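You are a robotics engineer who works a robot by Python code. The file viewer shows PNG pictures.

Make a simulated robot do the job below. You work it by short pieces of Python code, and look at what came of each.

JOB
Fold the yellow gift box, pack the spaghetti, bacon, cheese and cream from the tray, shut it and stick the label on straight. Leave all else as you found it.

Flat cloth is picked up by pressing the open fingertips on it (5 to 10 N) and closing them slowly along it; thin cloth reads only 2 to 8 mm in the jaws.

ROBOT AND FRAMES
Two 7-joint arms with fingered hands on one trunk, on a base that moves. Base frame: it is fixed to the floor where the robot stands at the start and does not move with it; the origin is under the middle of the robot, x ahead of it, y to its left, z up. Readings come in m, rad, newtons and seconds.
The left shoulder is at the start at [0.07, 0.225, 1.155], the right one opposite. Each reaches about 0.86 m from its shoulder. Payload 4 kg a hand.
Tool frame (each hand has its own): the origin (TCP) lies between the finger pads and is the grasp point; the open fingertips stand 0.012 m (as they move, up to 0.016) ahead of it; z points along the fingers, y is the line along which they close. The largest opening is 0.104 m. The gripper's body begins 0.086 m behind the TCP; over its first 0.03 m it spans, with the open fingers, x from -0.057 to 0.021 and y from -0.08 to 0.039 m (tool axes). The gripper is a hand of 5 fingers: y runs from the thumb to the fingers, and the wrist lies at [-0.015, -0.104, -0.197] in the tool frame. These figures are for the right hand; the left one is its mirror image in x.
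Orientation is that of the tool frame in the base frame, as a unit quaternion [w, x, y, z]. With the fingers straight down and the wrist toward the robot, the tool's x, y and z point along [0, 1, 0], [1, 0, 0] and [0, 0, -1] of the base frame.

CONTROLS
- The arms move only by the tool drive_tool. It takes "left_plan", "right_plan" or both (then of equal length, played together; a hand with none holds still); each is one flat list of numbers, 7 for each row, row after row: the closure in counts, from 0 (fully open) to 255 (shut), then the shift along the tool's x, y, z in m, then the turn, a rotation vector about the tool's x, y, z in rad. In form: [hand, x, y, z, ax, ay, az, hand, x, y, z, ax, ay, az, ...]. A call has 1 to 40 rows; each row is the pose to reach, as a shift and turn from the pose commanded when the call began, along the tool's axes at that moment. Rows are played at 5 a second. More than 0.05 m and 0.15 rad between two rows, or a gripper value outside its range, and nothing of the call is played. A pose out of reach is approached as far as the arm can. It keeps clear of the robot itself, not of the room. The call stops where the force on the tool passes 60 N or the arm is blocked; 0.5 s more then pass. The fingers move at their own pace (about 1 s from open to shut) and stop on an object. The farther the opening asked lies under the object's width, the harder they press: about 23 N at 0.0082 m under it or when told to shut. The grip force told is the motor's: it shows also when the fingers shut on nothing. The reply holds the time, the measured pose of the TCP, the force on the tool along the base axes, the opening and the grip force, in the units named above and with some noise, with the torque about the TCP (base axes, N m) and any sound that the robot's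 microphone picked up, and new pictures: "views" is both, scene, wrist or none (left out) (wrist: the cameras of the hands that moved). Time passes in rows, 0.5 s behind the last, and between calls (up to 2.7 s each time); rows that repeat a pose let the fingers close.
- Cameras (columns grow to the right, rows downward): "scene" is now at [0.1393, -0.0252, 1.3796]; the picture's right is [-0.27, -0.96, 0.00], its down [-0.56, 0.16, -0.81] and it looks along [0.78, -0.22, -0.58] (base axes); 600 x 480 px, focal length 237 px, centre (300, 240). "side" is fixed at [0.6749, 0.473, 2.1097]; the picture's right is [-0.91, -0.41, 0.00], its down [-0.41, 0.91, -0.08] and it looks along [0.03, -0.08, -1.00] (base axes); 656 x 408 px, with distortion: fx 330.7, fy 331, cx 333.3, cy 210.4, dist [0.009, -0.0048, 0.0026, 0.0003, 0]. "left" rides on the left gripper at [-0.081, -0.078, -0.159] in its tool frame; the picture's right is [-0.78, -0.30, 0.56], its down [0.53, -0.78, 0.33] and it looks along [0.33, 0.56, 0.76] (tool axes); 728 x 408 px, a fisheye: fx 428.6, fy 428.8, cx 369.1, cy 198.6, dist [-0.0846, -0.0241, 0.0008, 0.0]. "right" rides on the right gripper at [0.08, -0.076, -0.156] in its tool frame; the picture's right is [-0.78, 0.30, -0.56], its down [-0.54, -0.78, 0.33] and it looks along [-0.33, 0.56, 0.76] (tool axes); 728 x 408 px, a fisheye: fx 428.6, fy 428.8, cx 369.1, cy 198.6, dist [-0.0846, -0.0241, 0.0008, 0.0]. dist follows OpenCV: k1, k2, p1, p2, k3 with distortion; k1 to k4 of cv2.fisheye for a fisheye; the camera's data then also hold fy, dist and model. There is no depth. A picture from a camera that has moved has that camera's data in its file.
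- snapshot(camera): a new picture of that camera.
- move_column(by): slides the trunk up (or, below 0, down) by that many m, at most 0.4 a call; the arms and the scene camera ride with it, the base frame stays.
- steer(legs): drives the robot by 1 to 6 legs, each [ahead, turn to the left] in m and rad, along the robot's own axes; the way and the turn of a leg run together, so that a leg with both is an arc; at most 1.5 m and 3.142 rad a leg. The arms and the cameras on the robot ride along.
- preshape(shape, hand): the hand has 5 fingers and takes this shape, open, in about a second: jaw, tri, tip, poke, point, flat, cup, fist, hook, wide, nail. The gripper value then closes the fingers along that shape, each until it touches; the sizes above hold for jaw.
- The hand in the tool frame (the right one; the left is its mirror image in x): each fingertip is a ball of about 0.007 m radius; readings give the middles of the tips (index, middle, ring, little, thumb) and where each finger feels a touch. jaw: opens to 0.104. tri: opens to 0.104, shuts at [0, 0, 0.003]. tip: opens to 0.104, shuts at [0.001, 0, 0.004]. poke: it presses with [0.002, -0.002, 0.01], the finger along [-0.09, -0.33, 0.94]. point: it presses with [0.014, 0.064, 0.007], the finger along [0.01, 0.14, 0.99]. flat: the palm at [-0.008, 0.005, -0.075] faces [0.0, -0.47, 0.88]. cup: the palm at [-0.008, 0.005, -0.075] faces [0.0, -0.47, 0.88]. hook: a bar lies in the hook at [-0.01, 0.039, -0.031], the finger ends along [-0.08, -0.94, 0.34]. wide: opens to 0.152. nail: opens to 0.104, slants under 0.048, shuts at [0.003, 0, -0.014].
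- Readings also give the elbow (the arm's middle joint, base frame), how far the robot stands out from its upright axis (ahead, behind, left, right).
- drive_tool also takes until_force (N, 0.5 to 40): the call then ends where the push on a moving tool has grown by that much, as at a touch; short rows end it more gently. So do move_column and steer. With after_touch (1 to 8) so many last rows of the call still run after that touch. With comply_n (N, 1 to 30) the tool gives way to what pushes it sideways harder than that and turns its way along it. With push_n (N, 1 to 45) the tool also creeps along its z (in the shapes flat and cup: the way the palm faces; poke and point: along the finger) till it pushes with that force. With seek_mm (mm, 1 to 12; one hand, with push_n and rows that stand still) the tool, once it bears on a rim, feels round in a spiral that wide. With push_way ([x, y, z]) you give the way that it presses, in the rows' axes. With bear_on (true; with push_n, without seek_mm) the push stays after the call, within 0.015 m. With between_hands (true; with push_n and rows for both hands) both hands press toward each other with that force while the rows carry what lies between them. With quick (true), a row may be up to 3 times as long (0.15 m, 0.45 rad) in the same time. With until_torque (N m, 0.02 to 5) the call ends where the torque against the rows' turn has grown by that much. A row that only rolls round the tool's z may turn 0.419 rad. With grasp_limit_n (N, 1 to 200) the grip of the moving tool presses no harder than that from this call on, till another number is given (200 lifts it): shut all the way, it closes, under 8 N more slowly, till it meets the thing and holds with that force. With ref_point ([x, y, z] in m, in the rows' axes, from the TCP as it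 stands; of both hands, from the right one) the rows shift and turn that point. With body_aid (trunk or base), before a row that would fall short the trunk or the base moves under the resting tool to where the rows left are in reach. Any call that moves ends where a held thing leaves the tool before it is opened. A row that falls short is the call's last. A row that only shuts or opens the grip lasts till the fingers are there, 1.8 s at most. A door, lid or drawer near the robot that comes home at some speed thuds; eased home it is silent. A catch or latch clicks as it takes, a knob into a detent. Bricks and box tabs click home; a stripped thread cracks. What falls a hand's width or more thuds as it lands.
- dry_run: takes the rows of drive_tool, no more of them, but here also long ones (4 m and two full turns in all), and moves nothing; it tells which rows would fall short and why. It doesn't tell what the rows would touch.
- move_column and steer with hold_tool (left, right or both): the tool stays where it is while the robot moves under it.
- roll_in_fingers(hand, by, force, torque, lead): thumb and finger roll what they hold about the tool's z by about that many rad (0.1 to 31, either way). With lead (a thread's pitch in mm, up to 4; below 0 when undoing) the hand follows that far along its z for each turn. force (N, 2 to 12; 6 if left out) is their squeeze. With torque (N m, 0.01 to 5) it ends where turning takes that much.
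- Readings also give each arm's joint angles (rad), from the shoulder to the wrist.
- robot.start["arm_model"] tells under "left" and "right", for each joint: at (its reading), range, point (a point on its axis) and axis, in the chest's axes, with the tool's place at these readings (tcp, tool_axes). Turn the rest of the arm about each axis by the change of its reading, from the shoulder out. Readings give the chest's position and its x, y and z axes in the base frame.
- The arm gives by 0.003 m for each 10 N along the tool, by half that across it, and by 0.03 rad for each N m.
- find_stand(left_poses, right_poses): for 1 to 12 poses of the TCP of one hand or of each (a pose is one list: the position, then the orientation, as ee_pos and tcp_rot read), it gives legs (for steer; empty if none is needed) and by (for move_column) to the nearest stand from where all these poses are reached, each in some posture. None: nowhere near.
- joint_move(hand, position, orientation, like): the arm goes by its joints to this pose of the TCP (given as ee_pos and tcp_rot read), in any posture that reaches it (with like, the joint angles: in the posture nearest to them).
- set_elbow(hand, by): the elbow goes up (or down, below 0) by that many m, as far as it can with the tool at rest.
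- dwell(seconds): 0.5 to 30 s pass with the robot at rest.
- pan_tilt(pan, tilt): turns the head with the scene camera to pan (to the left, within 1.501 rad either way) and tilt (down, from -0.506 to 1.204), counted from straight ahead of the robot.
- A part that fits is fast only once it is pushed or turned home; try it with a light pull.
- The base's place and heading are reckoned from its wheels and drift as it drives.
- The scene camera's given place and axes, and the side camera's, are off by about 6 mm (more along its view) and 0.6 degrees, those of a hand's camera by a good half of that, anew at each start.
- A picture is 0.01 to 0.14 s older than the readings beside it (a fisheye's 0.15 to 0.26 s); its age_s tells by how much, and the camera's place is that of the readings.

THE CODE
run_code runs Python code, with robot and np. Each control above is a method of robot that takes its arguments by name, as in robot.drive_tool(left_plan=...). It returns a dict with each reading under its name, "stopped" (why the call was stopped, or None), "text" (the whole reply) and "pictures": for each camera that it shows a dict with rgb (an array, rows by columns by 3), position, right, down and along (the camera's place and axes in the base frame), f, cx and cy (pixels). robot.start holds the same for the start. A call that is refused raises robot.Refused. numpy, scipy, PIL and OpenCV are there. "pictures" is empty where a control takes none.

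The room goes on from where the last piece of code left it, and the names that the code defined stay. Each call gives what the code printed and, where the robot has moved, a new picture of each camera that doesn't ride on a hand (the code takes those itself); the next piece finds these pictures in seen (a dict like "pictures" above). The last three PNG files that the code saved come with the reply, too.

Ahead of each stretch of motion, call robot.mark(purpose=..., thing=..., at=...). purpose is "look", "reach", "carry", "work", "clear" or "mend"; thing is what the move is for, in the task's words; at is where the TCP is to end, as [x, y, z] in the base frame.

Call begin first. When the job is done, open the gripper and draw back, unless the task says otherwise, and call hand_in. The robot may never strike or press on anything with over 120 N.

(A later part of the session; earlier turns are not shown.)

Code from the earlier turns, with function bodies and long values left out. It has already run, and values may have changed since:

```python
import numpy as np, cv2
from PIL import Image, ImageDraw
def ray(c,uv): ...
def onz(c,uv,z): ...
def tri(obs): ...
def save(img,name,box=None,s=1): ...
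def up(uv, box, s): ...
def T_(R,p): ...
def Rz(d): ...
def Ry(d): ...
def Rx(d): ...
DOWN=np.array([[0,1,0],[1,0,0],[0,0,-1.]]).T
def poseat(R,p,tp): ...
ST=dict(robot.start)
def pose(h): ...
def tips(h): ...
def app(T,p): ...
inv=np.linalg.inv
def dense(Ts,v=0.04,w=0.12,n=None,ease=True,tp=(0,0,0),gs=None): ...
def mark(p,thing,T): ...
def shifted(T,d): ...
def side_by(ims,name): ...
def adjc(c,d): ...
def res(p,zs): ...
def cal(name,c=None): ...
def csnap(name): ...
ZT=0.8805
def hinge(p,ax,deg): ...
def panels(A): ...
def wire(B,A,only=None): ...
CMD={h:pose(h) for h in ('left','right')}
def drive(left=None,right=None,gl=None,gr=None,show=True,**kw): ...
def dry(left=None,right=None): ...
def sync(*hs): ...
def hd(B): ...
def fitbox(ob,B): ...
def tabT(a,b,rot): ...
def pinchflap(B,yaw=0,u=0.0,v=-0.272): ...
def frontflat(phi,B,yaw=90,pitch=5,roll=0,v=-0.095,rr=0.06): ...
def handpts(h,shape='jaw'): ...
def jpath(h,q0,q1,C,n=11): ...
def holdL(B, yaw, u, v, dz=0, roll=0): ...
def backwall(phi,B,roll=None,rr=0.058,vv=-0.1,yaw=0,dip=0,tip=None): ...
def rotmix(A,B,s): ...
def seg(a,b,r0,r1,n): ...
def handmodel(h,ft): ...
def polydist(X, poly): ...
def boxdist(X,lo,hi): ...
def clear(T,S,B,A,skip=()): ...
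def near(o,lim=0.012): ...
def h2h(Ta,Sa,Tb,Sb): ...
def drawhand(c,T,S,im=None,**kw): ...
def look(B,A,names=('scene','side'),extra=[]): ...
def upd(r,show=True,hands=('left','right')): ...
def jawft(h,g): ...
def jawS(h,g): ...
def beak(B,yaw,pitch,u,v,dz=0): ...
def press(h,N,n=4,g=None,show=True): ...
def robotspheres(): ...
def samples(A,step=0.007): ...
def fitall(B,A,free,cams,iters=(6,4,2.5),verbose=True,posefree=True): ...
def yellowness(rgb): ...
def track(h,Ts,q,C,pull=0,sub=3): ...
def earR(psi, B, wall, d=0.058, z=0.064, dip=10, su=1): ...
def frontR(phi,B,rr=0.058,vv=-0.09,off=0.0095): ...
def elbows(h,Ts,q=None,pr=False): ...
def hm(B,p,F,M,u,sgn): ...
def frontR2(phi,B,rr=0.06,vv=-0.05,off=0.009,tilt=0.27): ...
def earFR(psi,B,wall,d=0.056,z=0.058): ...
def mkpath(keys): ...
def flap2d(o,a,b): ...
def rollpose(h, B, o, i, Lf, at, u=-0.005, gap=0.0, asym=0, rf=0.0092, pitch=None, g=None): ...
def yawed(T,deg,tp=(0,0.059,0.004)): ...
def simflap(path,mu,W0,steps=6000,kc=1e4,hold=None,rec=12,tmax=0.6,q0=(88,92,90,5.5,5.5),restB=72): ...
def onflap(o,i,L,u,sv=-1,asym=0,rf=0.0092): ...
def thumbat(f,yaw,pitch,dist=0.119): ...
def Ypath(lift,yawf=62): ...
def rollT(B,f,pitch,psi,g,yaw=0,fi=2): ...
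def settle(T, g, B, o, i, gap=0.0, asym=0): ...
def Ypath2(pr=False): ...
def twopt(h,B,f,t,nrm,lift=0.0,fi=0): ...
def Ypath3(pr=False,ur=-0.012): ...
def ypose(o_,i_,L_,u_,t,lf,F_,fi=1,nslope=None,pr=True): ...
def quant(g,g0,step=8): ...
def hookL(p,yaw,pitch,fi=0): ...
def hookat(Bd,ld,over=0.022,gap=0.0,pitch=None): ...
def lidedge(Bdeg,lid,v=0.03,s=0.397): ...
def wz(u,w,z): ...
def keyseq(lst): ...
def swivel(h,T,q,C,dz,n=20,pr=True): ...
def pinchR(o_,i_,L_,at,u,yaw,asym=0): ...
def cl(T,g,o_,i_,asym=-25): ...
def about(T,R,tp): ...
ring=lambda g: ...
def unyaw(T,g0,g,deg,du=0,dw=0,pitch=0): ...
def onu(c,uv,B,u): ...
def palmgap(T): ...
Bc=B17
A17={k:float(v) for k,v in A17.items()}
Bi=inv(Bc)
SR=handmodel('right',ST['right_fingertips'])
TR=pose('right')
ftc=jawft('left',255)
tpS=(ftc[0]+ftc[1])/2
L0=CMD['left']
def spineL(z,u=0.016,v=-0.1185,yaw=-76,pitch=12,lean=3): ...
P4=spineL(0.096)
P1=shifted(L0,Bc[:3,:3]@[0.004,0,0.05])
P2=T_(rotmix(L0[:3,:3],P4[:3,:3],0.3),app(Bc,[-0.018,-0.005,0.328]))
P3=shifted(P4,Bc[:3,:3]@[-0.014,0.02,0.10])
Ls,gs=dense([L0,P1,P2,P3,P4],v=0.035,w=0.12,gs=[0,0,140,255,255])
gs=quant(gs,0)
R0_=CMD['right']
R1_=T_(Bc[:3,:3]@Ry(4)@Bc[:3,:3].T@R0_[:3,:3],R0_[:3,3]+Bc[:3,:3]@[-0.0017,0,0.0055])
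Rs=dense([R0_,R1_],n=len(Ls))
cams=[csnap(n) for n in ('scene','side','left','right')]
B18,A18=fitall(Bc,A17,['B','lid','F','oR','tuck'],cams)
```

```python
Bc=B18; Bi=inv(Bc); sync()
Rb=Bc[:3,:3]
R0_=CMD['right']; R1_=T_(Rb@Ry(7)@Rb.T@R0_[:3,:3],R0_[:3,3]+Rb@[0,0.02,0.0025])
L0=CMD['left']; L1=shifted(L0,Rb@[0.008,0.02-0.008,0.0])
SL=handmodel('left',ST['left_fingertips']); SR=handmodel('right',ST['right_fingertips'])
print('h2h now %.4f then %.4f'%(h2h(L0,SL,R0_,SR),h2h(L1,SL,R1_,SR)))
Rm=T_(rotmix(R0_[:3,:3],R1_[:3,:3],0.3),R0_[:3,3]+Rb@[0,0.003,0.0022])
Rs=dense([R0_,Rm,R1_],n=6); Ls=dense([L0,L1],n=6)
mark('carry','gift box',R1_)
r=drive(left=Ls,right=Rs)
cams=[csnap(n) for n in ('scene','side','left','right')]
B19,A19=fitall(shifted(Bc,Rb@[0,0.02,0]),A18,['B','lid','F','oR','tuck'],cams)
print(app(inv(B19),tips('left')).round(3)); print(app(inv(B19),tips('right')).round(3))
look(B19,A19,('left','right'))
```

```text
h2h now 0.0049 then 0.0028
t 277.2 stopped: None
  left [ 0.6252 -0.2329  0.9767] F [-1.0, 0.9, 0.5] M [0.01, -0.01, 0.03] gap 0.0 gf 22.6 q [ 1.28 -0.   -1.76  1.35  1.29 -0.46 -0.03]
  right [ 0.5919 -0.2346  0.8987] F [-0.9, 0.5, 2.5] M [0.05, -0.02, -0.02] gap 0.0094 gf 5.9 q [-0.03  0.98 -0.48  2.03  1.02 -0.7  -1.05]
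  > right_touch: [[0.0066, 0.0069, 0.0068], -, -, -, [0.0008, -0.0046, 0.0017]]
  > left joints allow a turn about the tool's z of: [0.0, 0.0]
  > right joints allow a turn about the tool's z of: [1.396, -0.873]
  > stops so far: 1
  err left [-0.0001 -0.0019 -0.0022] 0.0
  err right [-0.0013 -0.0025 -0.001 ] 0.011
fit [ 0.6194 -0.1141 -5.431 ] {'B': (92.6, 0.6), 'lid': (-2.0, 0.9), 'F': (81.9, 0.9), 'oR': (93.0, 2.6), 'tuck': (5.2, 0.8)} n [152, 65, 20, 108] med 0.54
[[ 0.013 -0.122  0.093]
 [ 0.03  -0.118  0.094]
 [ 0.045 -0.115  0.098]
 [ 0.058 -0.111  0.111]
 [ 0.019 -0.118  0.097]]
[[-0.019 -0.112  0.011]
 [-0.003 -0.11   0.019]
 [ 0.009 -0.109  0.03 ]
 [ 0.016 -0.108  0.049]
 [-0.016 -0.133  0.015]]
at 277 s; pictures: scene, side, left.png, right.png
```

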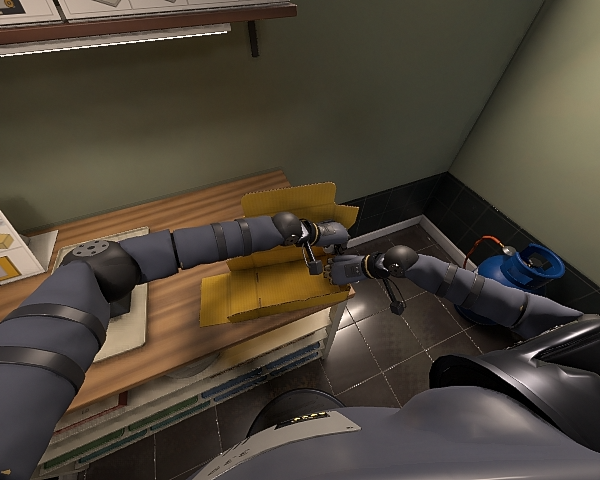

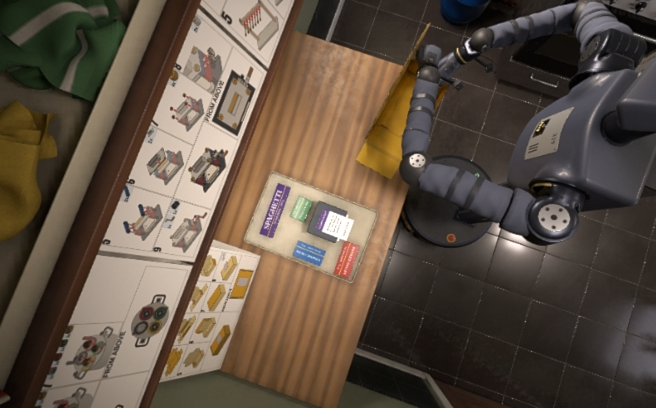

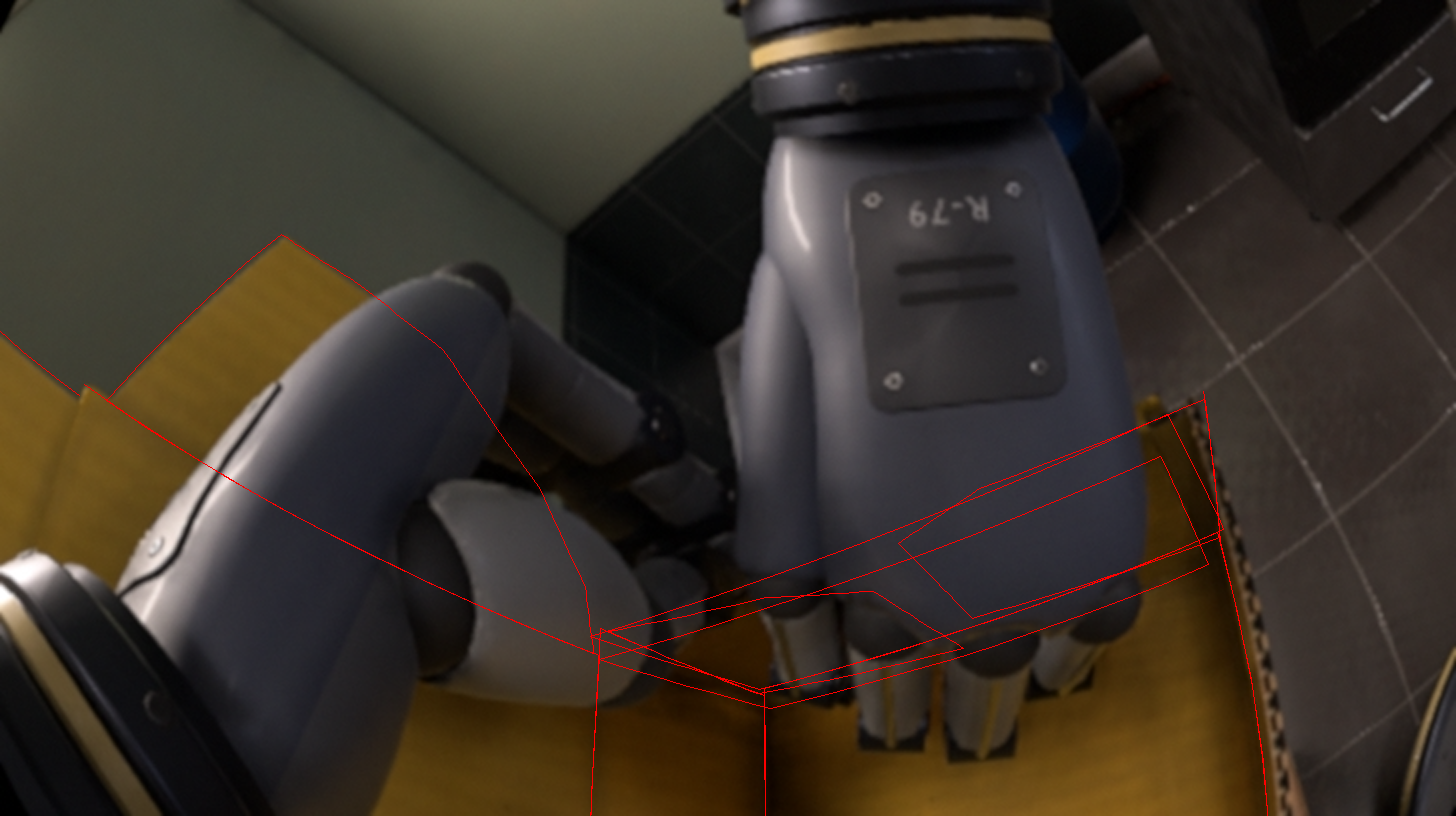

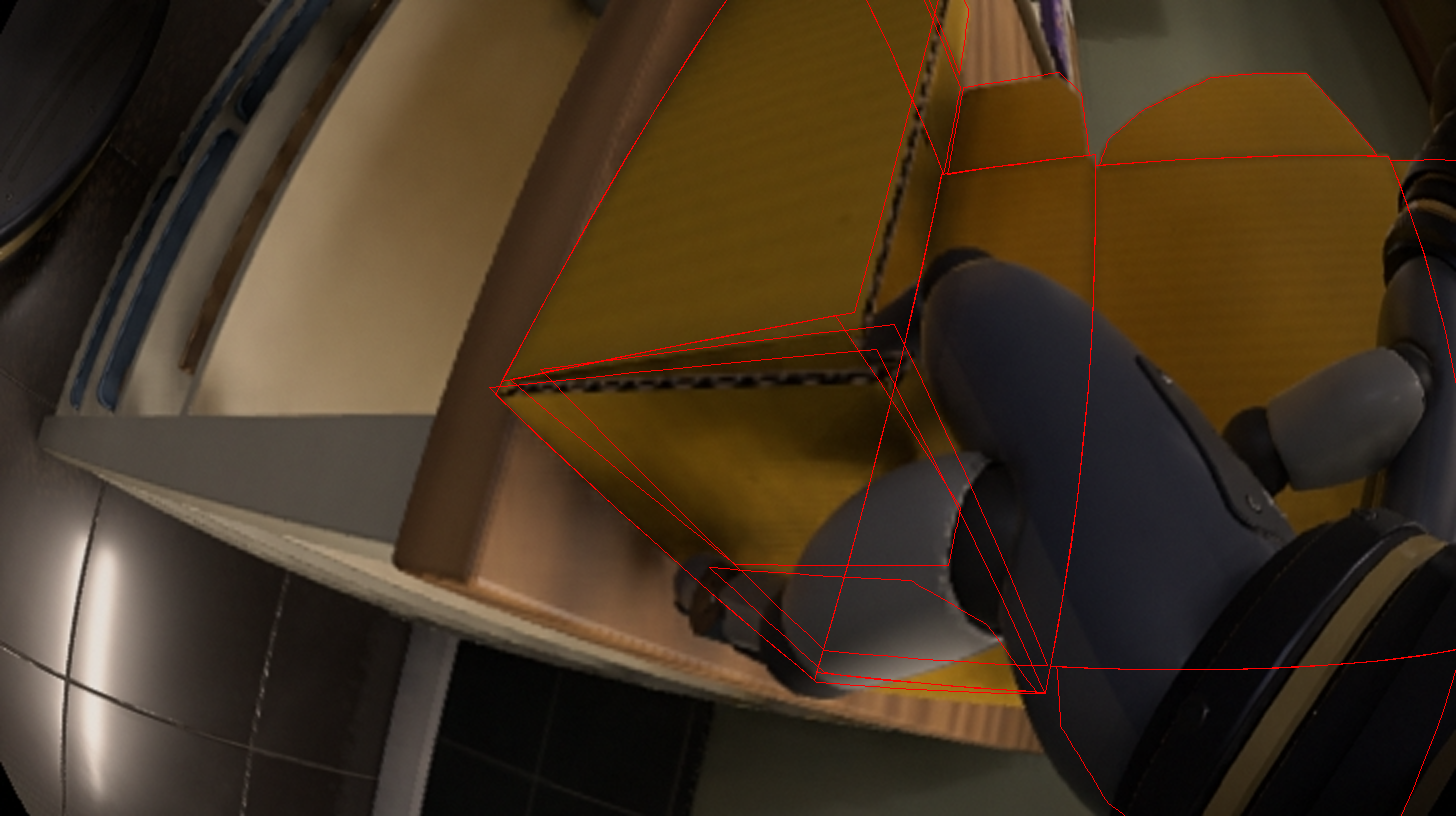

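```python
Bc=B19; Bi=inv(Bc)
mark('work','tabs of the gift box\'s right side wall',shifted(CMD['left'],[0,0,-0.005]))
r=press('left',24,n=7)
print(r['text'])
print(app(Bi,tips('left')).round(4)); print(app(Bi,tips('right')).round(4))
look(Bc,None,('left','right'))
```

```text
t 278.8 stopped: None
  left [ 0.6278 -0.2347  0.97  ] F [0.5, 1.5, 23.8] M [-0.03, -0.01, 0.04] gap 0.0 gf 5.1 q [ 1.25 -0.01 -1.76  1.33  1.28 -0.44 -0.06]
  > left_mean force: [0.96, 1.54, 14.98]
  > left_still pressing with: 24
  > left_touch: [-, [0.0073, 0.0004, 0.0053], -, -, -]
  > right_mean force: [1.89, -1.84, 2.02]
  > right_touch: [[0.0067, 0.0066, 0.007], [-0.0106, 0.0052, 0.0036], -, -, [0.0013, -0.0044, 0.0025]]
  > left joints allow a turn about the tool's z of: [0.0, 0.0]
  > stops so far: 1
time: 278.8
left_ee_pos: [0.6278, -0.2347, 0.97]
left_tcp_rot: [0.118, 0.99, 0.063, 0.037]
left_ft_force: [0.5, 1.5, 23.8]
left_mean force: [0.96, 1.54, 14.98]
left_still pressing with: 24
left_torque: [-0.03, -0.01, 0.04]
left_finger_gap: 0.0
left_grasp_force: 5.1
left_shape: jaw
left_fingertips: [[-0.006, 0.0013, 0.0022], [0.0108, -0.001, 0.001], [0.0276, 0.0002, -0.0004], [0.0428, 0.0029, -0.0116], [0.0024, -0.0029, 0.0014]]
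left_touch: [-, [0.0073, 0.0004, 0.0053], -, -, -]
left_joint angles: [1.251, -0.009, -1.761, 1.326, 1.285, -0.435, -0.058]
left_elbow: [0.5449, 0.2027, 1.2186]
right_ee_pos: [0.5905, -0.2343, 0.898]
right_tcp_rot: [0.244, 0.071, 0.967, -0.034]
right_ft_force: [2.9, -2.5, 2.3]
right_mean force: [1.89, -1.84, 2.02]
right_torque: [0.02, -0.03, -0.01]
right_finger_gap: 0.0093
right_grasp_force: 7.3
right_shape: jaw
right_fingertips: [[0.0061, 0.0103, 0.0042], [-0.0106, 0.0122, 0.0025], [-0.0275, 0.0145, 0.0006], [-0.0413, 0.0172, -0.0127], [0.0008, -0.0094, 0.003]]
right_touch: [[0.0067, 0.0066, 0.007], [-0.0106, 0.0052, 0.0036], -, -, [0.0013, -0.0044, 0.0025]]
right_joint angles: [-0.033, 0.981, -0.48, 2.025, 1.021, -0.698, -1.052]
right_elbow: [0.2448, -0.4926, 1.1335]
left joints allow a turn about the tool's z of: [0.0, 0.0]
trunk travel left (down, up): [-0.818, 0.122]
robot x, y, heading: [0.1634, 0.0007, 0.003]
stands out: [0.521, 0.27, 0.308, 0.574]
chest position: [0.1608, 0.0022, 1.326]
chest axes: [[1.0, 0.003, 0.0017], [-0.003, 1.0, -0.0011], [-0.0017, 0.0011, 1.0]]
head pan, tilt: [-0.3, 0.901]
stops so far: 1
[[ 0.0145 -0.1223  0.0873]
 [ 0.0302 -0.1161  0.0889]
 [ 0.0466 -0.1131  0.0915]
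 [ 0.0607 -0.1097  0.1039]
 [ 0.0217 -0.1163  0.0876]]
[[-0.0201 -0.1121  0.0106]
 [-0.0061 -0.1107  0.02  ]
 [ 0.0079 -0.109   0.0296]
 [ 0.0139 -0.1061  0.0478]
 [-0.0172 -0.1319  0.0148]]
at 279 s; pictures: scene, side, left.png, right.png
```

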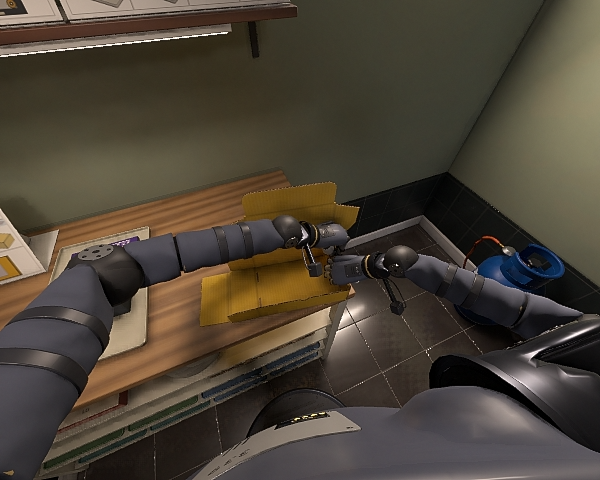

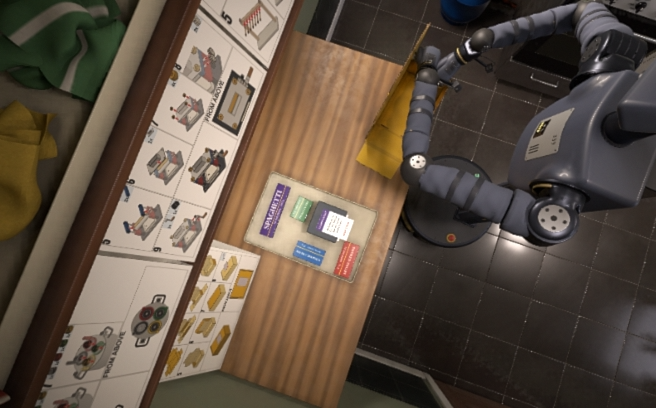

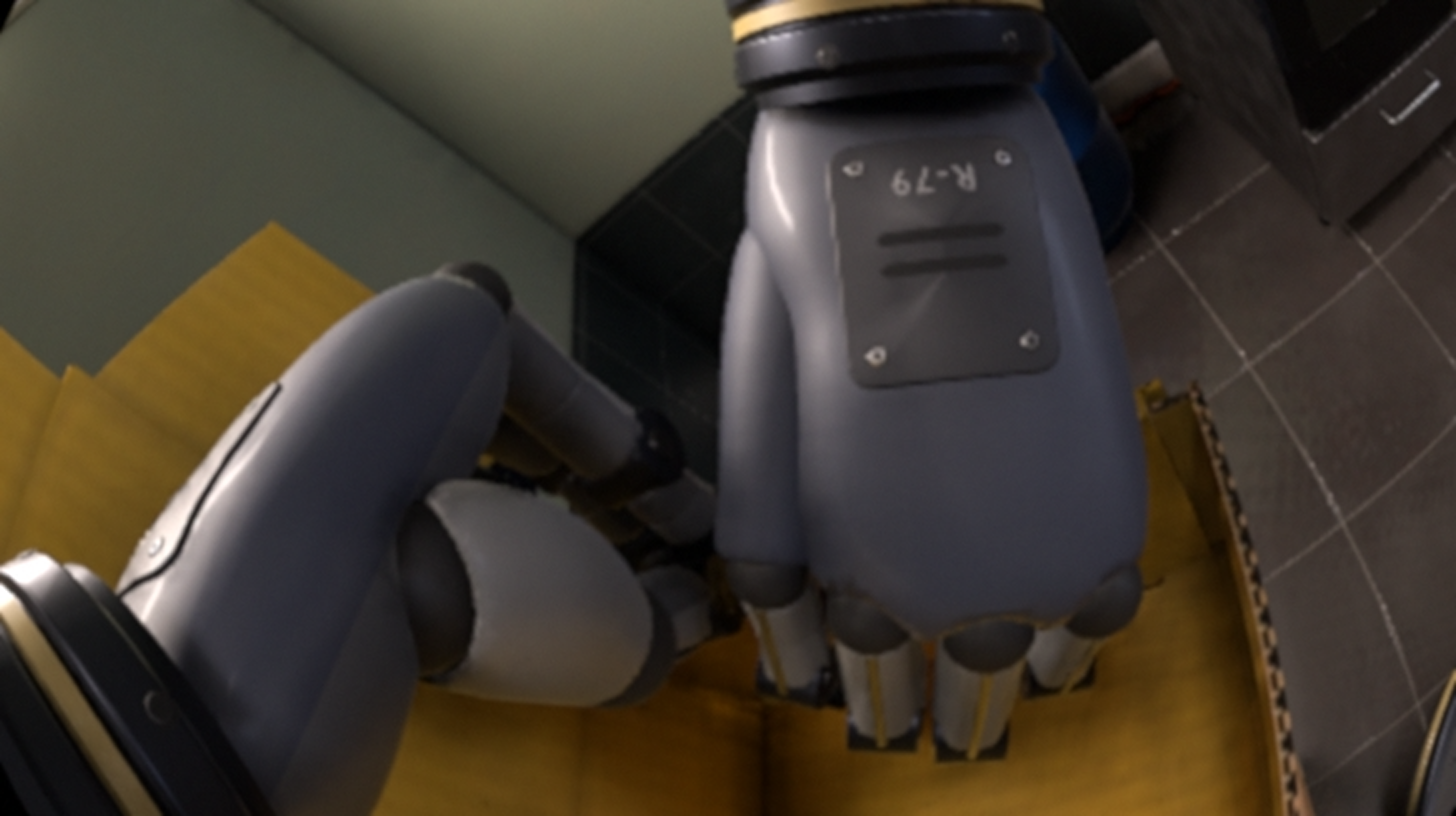

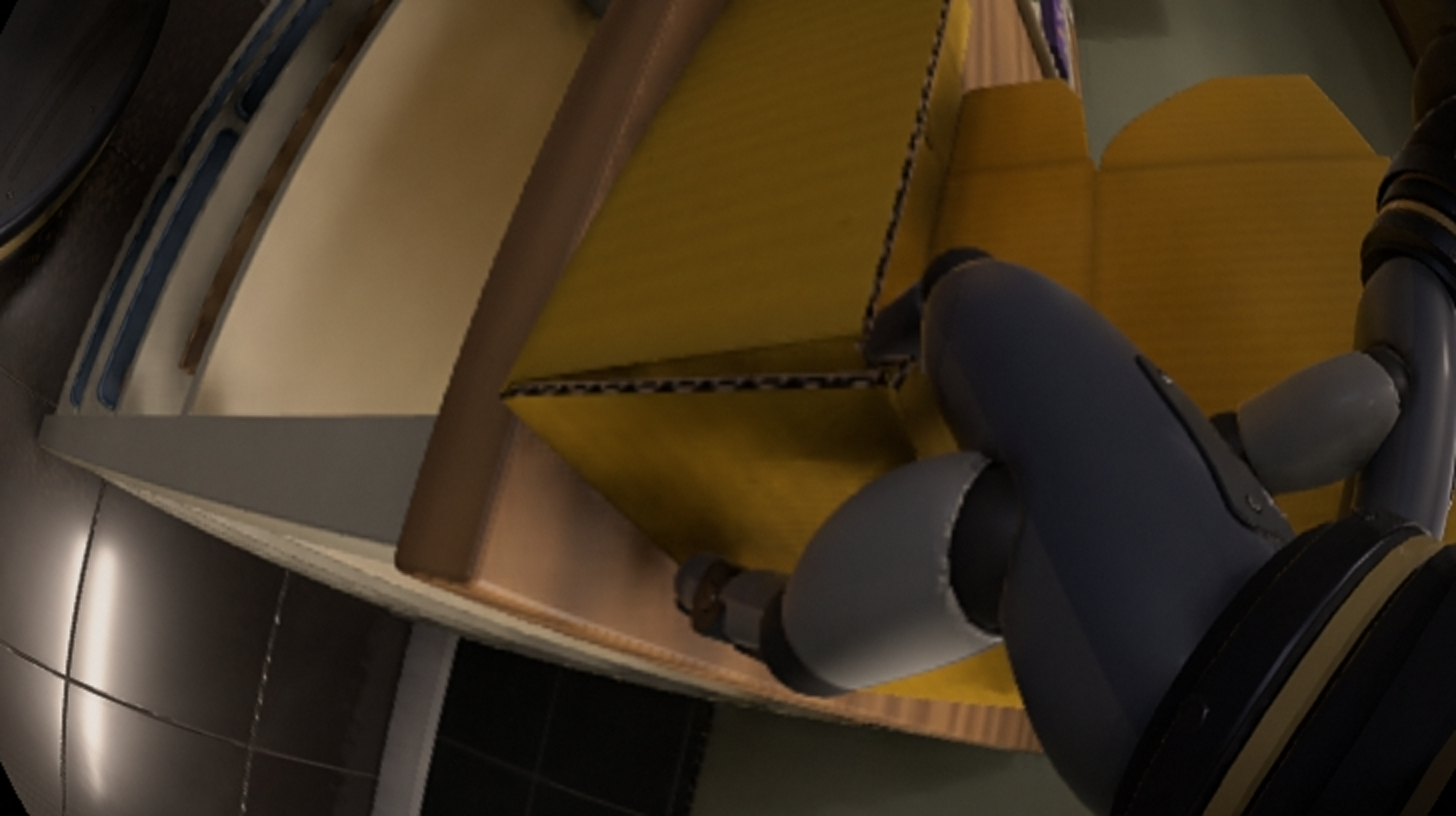

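```python
print([k for k in ST.keys()])
def gam(rgb,g=0.55): return (np.clip(rgb/255.,0,1)**g*255).astype(np.uint8)
def avg(name,n=6):
    cs=[csnap(name) for _ in range(n)]; c=dict(cs[-1]); c['rgb']=np.mean([x['rgb'].astype(float) for x in cs],0).round().astype(np.uint8); return c
cl_=avg('left'); cr_=avg('right')
save(gam(cl_['rgb']),'l.png',(550,170,670,320),8)
save(gam(cr_['rgb']),'r.png',(400,140,520,240),10)
```

```text
['stopped', 'text', 'time', 'left_ee_pos', 'left_tcp_rot', 'left_ft_force', 'left_torque', 'left_finger_gap', 'left_grasp_force', 'left_shape', 'left_fingertips', 'left_joint angles', 'left_elbow', 'right_ee_pos', 'right_tcp_rot', 'right_ft_force', 'right_torque', 'right_finger_gap', 'right_grasp_force', 'right_shape', 'right_fingertips', 'right_joint angles', 'right_elbow', 'trunk travel left (down, up)', 'robot x, y, heading', 'stands out', 'chest position', 'chest axes', 'head pan, tilt', 'pictures', 'arm_model', "left joints allow a turn about the tool's z of", 'stopped in row 4 (left hand)', 'stops so far', 'stopped in leg 1', "right joints allow a turn about the tool's z of", 'stopped in row 7 (right hand)', 'stopped in row 2 (right hand)', 'left_mean force', 'left_still pressing with', 'left_touch', 'right_mean force', 'right_touch']
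at 279 s; pictures: l.png, r.png
```

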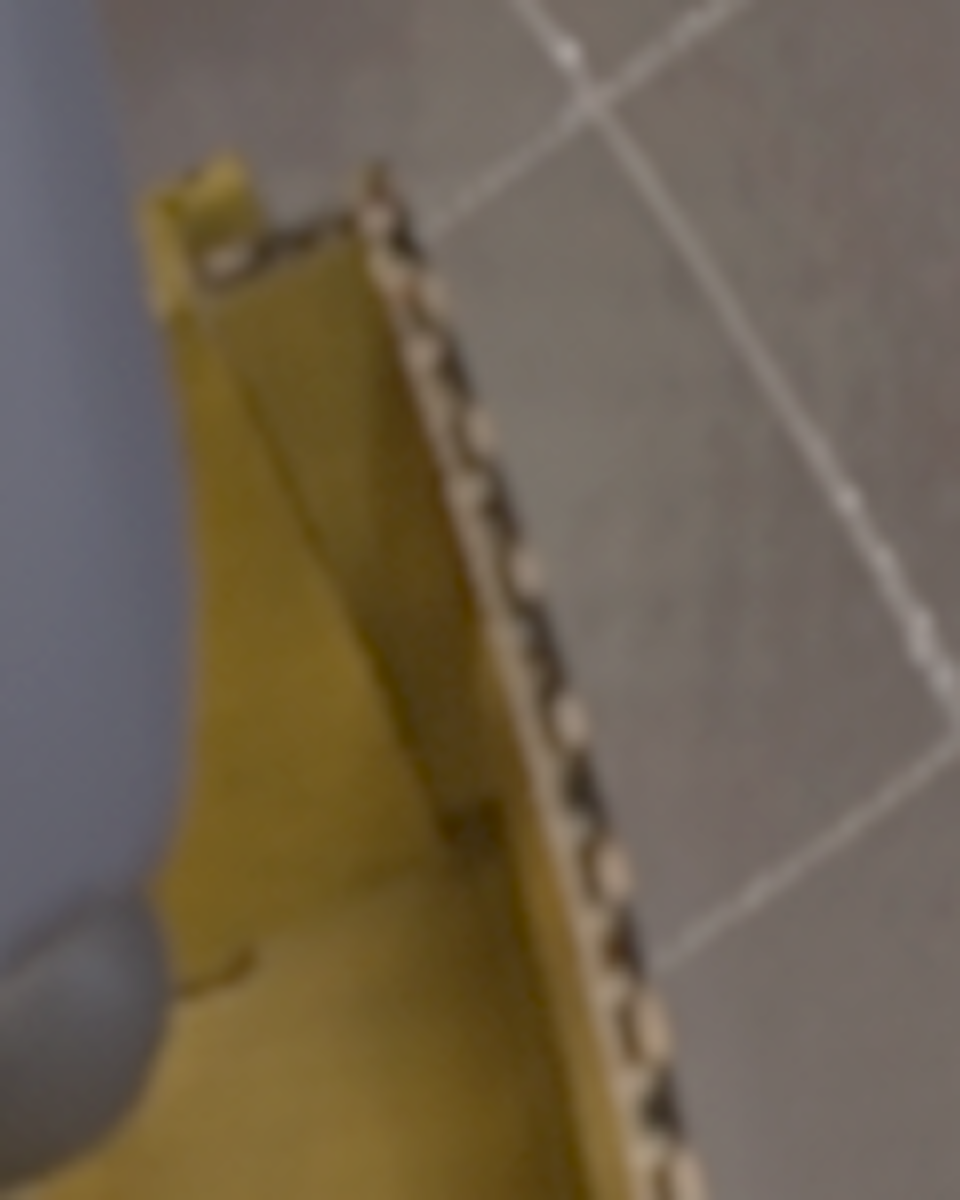

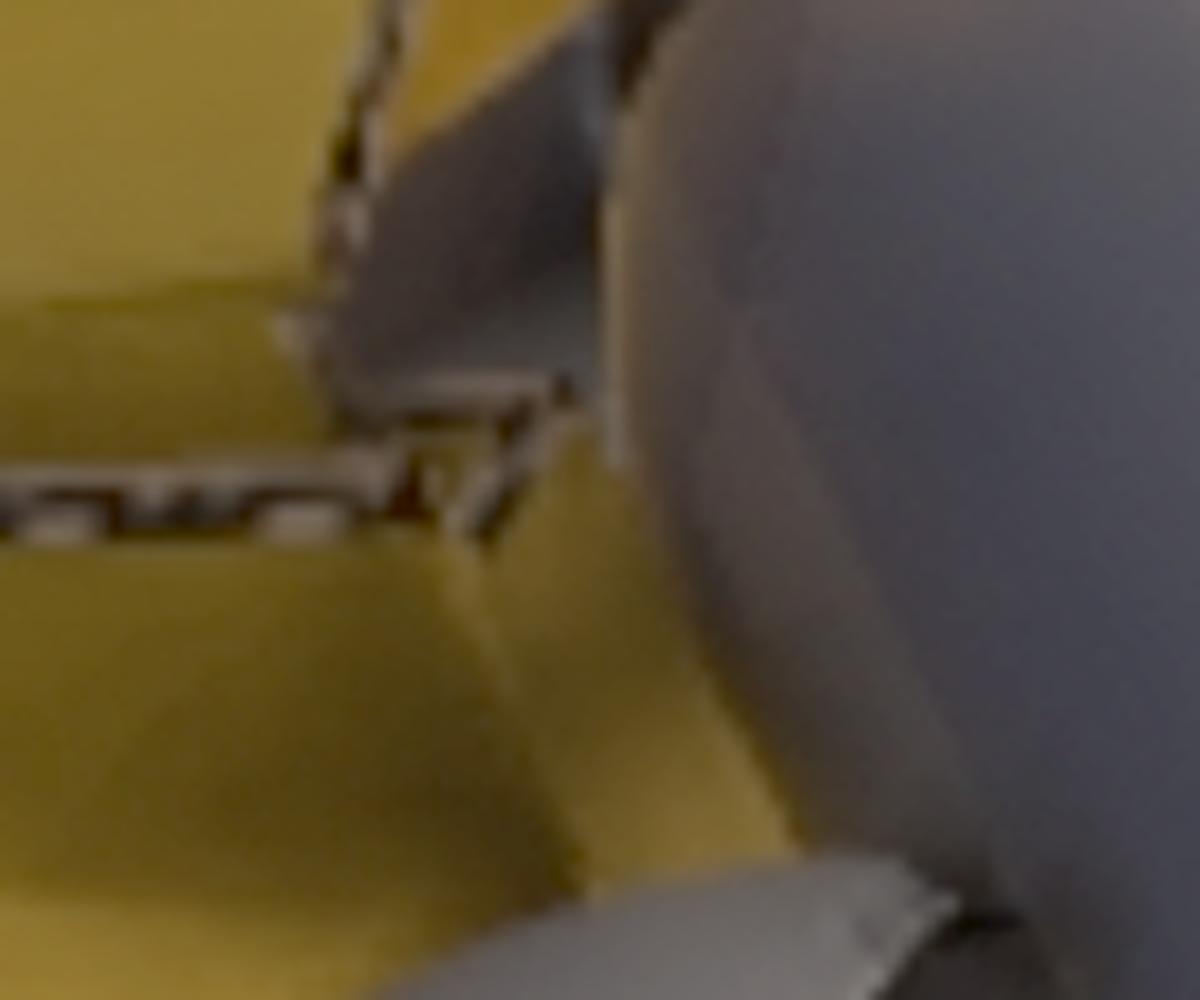

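```python
B20,A20=fitall(Bc,{**A19,'oR':88},['B','lid','F','tuck'],[csnap('scene'),csnap('side'),cl_,cr_])
Bi=inv(B20)
bx=(400,140,520,240)
pts={'outer end far':(0,505),'outer top':(420,487),'spine outer':(465,525),'spine inner':(550,400),'inner low':(390,397),'ear top at hinge':(295,330),'front wall top corner':(350,240),'spine far outer':(590,890),'spine far inner':(800,840)}
for k,p in pts.items():
    uv=up(p,bx,10); d=Bi[:3,:3]@ray(cr_,uv); o=app(Bi,cr_['position'])
    print(k,[ (u0,(o+d*(u0-o[0])/d[0])[1:].round(4).tolist()) for u0 in (-0.091,-0.083,-0.079,-0.076)])
print('cam',app(Bi,cr_['position']).round(3),app(Bi,cl_['position']).round(3))
bx=(550,170,670,320)
for k,p,z in [('slot end',(245,972),0.003),('slot hook',(250,950),0.003),('slot',(175,997),0.003),('inner foot front',(455,838),0.0045),('inner foot',(300,895),0.0045),('inner top',(160,215),0.081),('outer top',(235,165),0.08),('ear top',(280,245),0.078),('F corner',(370,200),0.08)]:
    X=onz(cl_,up(p,bx,8),ZT+z); print(k,app(Bi,X).round(4))
```

```text
fit [ 0.6185 -0.1145 -5.5945] {'B': (93.1, 0.5), 'lid': (-2.8, 0.9), 'F': (85.1, 0.6), 'tuck': (4.8, 0.7)} n [145, 75, 26, 104] med 0.41
outer end far [(-0.091, [-0.1318, 0.0737]), (-0.083, [-0.1257, 0.0683]), (-0.079, [-0.1226, 0.0656]), (-0.076, [-0.1203, 0.0636])]
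outer top [(-0.091, [-0.1316, 0.0855]), (-0.083, [-0.1255, 0.0814]), (-0.079, [-0.1224, 0.0793]), (-0.076, [-0.1201, 0.0777])]
spine outer [(-0.091, [-0.1328, 0.087]), (-0.083, [-0.1268, 0.083]), (-0.079, [-0.1238, 0.081]), (-0.076, [-0.1215, 0.0795])]
spine inner [(-0.091, [-0.129, 0.0885]), (-0.083, [-0.1226, 0.0846]), (-0.079, [-0.1194, 0.0827]), (-0.076, [-0.117, 0.0813])]
inner low [(-0.091, [-0.1287, 0.084]), (-0.083, [-0.1223, 0.0797]), (-0.079, [-0.119, 0.0776]), (-0.076, [-0.1166, 0.076])]
ear top at hinge [(-0.091, [-0.1263, 0.0808]), (-0.083, [-0.1197, 0.0762]), (-0.079, [-0.1163, 0.0739]), (-0.076, [-0.1138, 0.0721])]
front wall top corner [(-0.091, [-0.1233, 0.0817]), (-0.083, [-0.1164, 0.0771]), (-0.079, [-0.1129, 0.0749]), (-0.076, [-0.1102, 0.0732])]
spine far outer [(-0.091, [-0.1433, 0.0925]), (-0.083, [-0.1384, 0.089]), (-0.079, [-0.1359, 0.0873]), (-0.076, [-0.134, 0.086])]
spine far inner [(-0.091, [-0.1419, 0.0973]), (-0.083, [-0.1368, 0.0944]), (-0.079, [-0.1343, 0.0929]), (-0.076, [-0.1324, 0.0918])]
cam [-0.169 -0.192  0.126] [-0.094 -0.032  0.219]
slot end [-0.0578 -0.118   0.003 ]
slot hook [-0.0585 -0.1194  0.003 ]
slot [-0.0524 -0.1183  0.003 ]
inner foot front [-0.0752 -0.1206  0.0045]
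inner foot [-0.0632 -0.1212  0.0045]
inner top [-0.0765 -0.1256  0.081 ]
outer top [-0.081 -0.127  0.08 ]
ear top [-0.0817 -0.1229  0.078 ]
F corner [-0.0871 -0.1217  0.08  ]
at 279 s; pictures: none, as the robot has not moved
```

```python
bl=(550,170,670,320); br=(400,140,520,240)
for k,pl,pr in [('outer top corner',(240,165),(420,487)),('spine outer',(178,203),(465,525)),('spine inner',(192,305),(552,398)),('F corner',(372,195),(340,275))]:
    X,e=tri([(cl_,up(pl,bl,8)),(cr_,up(pr,br,10))]); print(k,app(Bi,X).round(4),e)
cl_=avg('left',16)
im=cl_['rgb'][262:305,562:622].astype(float); im=(im-im.min())/(np.percentile(im,99.5)-im.min()); 
save((np.clip(im,0,1)**0.8*255).astype(np.uint8),'l.png',s=18)
im=cl_['rgb'][182:222,560:610].astype(float); im=(im-im.min())/(np.percentile(im,99.5)-im.min()); 
save((np.clip(im,0,1)**0.8*255).astype(np.uint8),'l2.png',s=20)
```

```text
outer top corner [-0.0819 -0.1253  0.0813] [array([1.5, 0.7]), array([1.3, 2.1])]
spine outer [-0.0784 -0.1245  0.0815] [array([2.2, 1.1]), array([1.9, 3.1])]
spine inner [-0.0773 -0.1186  0.0824] [array([1.3, 0.6]), array([1. , 1.7])]
F corner [-0.0875 -0.1218  0.0799] [array([0.6, 0.2]), array([0.5, 0.8])]
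at 279 s; pictures: l.png, l2.png
```

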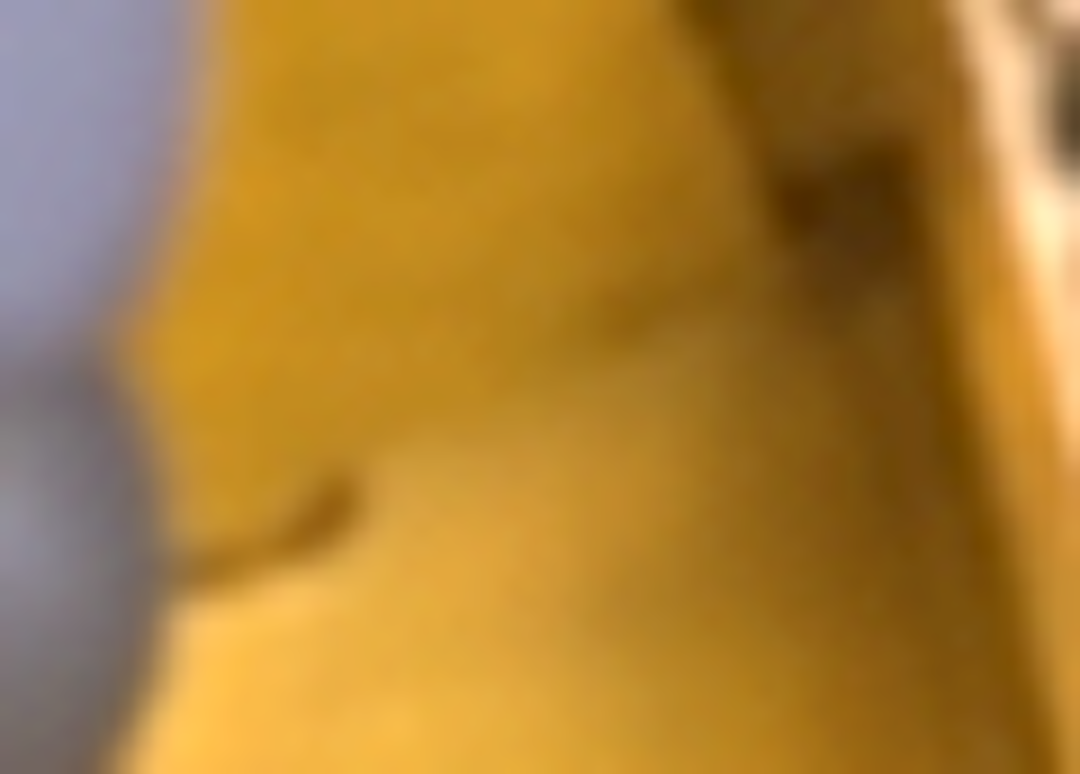

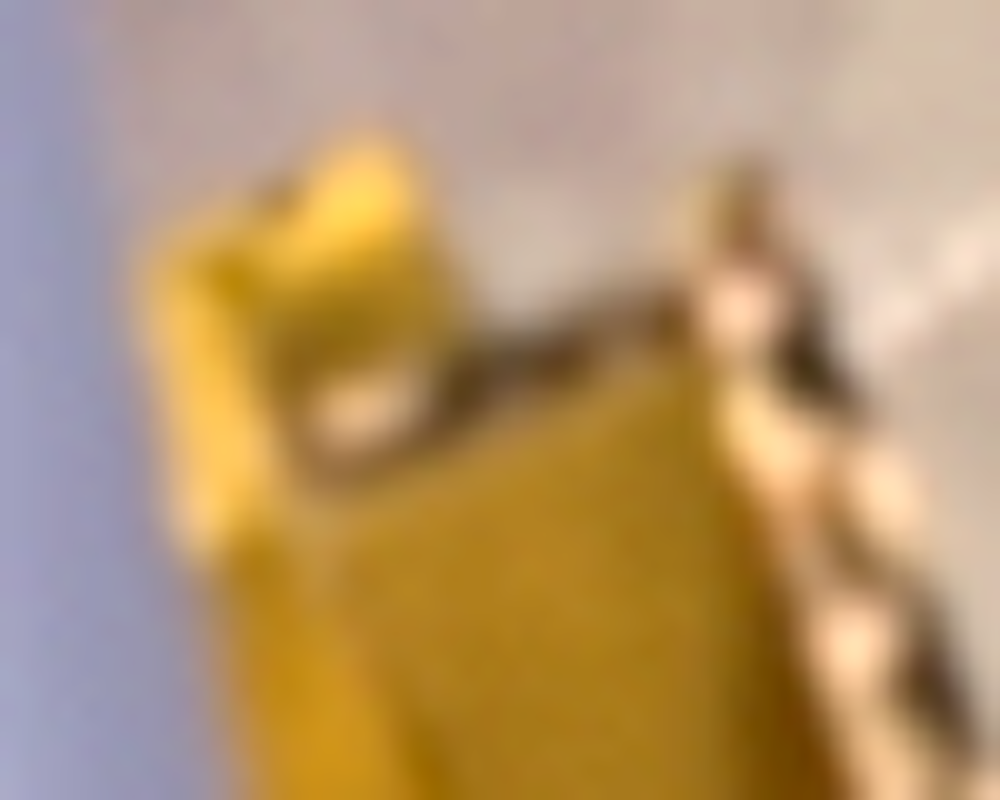

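```python
z0=pose('left')[2,3]
r=press('left',40,n=6)
print('dz',pose('left')[2,3]-z0, app(Bi,tips('left')).round(4)); print(ST['right_ft_force'],ST['right_finger_gap'])
cl2=avg('left',6); cr2=avg('right',6)
a=cv2.resize(gam(cr_['rgb'])[160:220,420:490],None,fx=10,fy=10,interpolation=cv2.INTER_CUBIC); b=cv2.resize(gam(cr2['rgb'])[160:220,420:490],None,fx=10,fy=10,interpolation=cv2.INTER_CUBIC)
Image.fromarray(np.hstack([a,b])).save('r.png')
a=cv2.resize(gam(cl_['rgb'])[180:310,555:640],None,fx=8,fy=8,interpolation=cv2.INTER_CUBIC); b=cv2.resize(gam(cl2['rgb'])[180:310,555:640],None,fx=8,fy=8,interpolation=cv2.INTER_CUBIC)
Image.fromarray(np.hstack([a,b])).save('l.png')
```

```text
t 280.5 stopped: None
  left [ 0.6247 -0.2374  0.9666] F [-0.2, 2.1, 38.4] M [-0.17, 0.07, 0.0] gap 0.0 gf 15.4 q [ 1.24 -0.01 -1.76  1.32  1.3  -0.42 -0.08]
  > left_mean force: [1.39, 2.37, 35.63]
  > left_still pressing with: 40
  > right_mean force: [3.18, -2.58, 0.79]
  > right_touch: [[0.0079, 0.0069, 0.0071], -, -, -, [0.0004, -0.0047, 0.0017]]
  > left joints allow a turn about the tool's z of: [0.0, 0.0]
  > heard: click, click
  > stops so far: 1
dz -0.0033999999999999586 [[ 0.0146 -0.1258  0.082 ]
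 [ 0.0286 -0.1186  0.0855]
 [ 0.0451 -0.1151  0.0873]
 [ 0.0579 -0.1102  0.1001]
 [ 0.0193 -0.1185  0.0852]]
[3.5, -2.1, 0.7] 0.0095
at 281 s; pictures: scene, side, r.png, l.png
```

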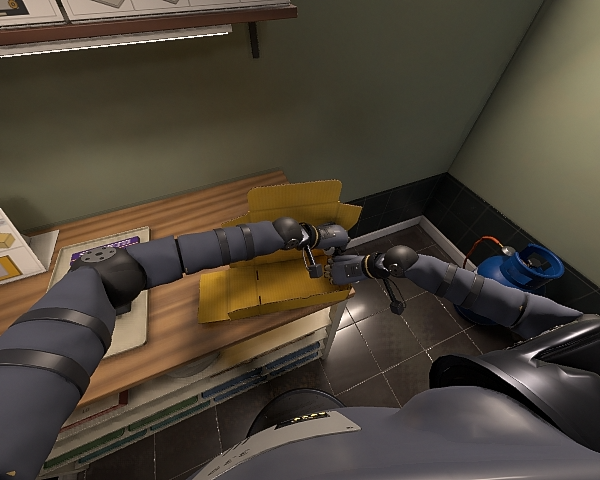

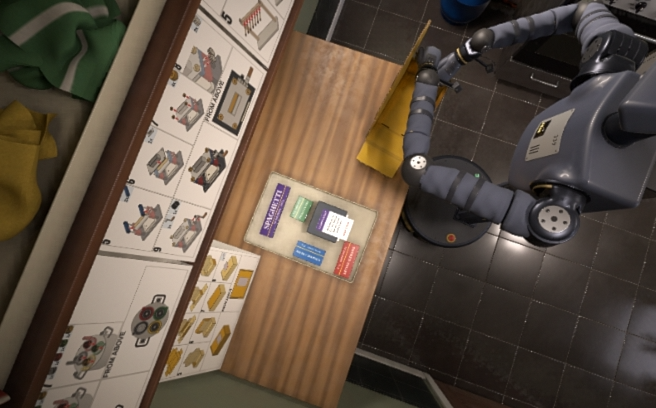

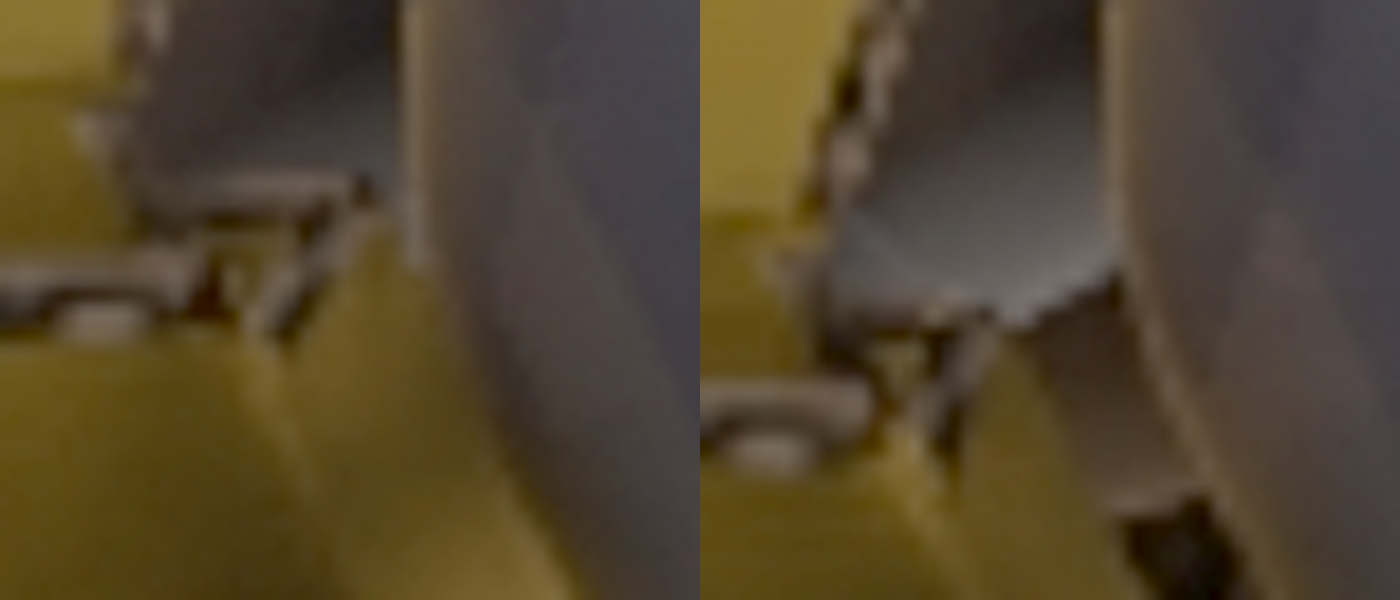

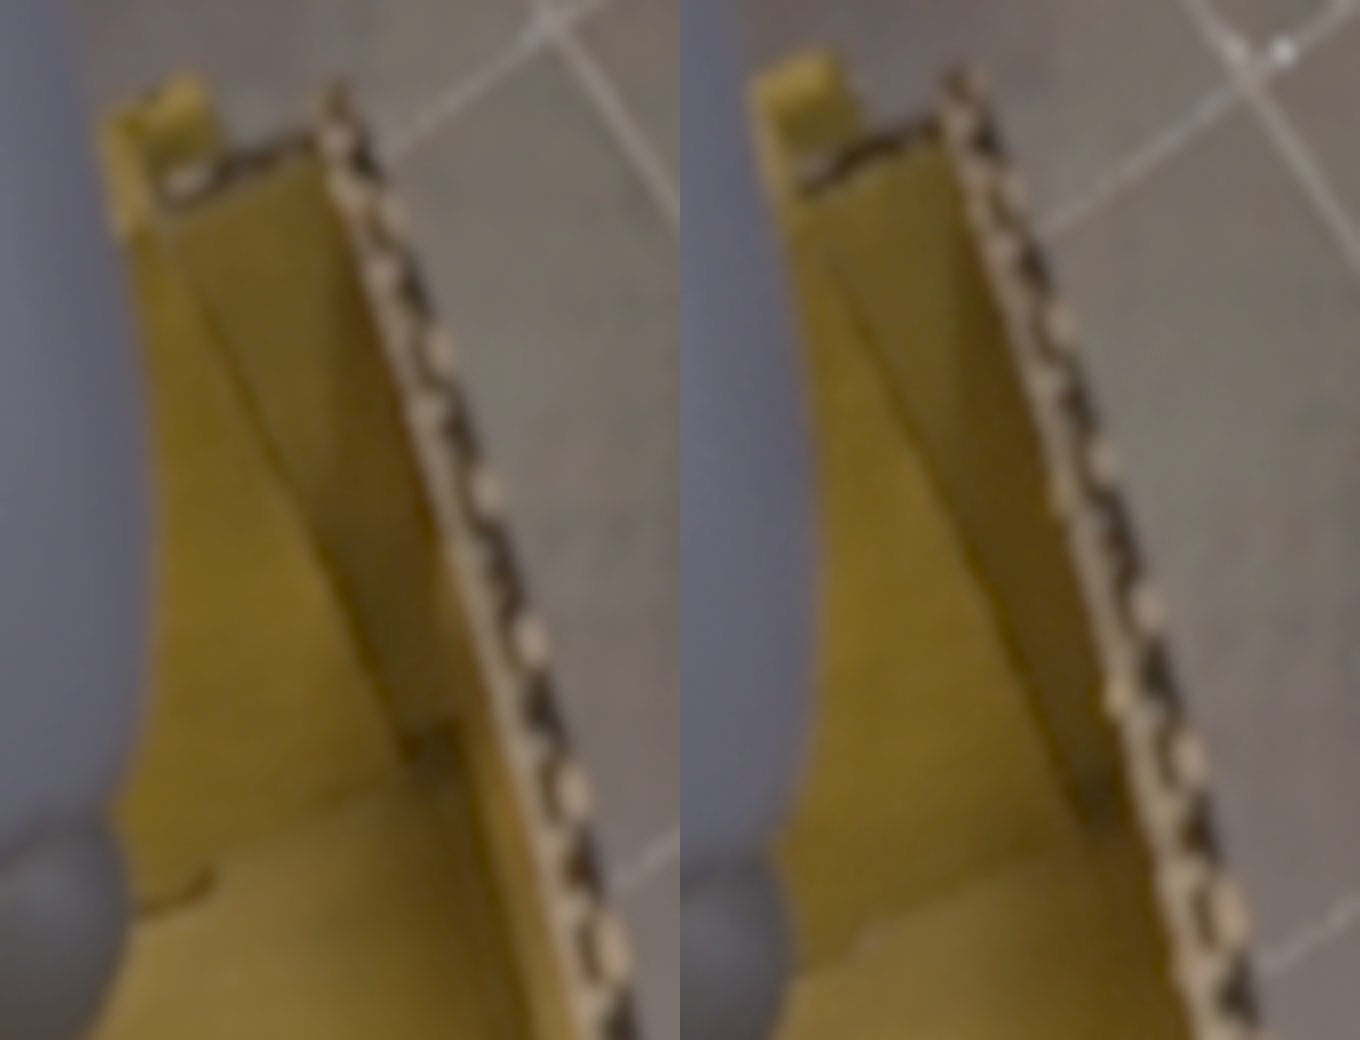

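```python
import linecache
ks=[k for k in linecache.cache if k.startswith('code')]
ks.sort(key=lambda k:int(k[4:])); print(len(ks),ks[0],ks[-1])
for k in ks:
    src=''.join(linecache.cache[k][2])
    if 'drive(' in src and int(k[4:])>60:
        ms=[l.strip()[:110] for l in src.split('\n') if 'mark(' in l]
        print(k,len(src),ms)
```

```text
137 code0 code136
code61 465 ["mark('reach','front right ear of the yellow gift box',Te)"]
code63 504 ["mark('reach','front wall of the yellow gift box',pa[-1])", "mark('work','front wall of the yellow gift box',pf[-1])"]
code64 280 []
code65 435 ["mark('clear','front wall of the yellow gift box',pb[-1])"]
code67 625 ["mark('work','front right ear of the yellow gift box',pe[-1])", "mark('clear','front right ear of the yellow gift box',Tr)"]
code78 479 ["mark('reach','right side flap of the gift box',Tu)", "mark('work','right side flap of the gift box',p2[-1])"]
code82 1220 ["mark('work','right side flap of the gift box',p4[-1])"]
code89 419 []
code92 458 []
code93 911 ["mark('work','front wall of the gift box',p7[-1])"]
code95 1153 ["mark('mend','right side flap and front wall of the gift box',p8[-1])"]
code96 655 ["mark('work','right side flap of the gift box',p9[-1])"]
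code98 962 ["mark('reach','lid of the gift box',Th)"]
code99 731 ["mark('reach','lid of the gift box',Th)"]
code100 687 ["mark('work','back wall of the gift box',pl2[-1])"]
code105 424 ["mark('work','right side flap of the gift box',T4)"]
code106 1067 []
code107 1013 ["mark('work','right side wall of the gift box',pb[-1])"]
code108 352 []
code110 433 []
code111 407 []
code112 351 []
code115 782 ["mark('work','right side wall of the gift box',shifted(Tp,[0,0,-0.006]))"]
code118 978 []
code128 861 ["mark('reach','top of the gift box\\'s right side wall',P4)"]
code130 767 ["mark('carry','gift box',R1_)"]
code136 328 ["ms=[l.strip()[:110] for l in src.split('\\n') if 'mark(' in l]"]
at 281 s; pictures: none, as the robot has not moved
```

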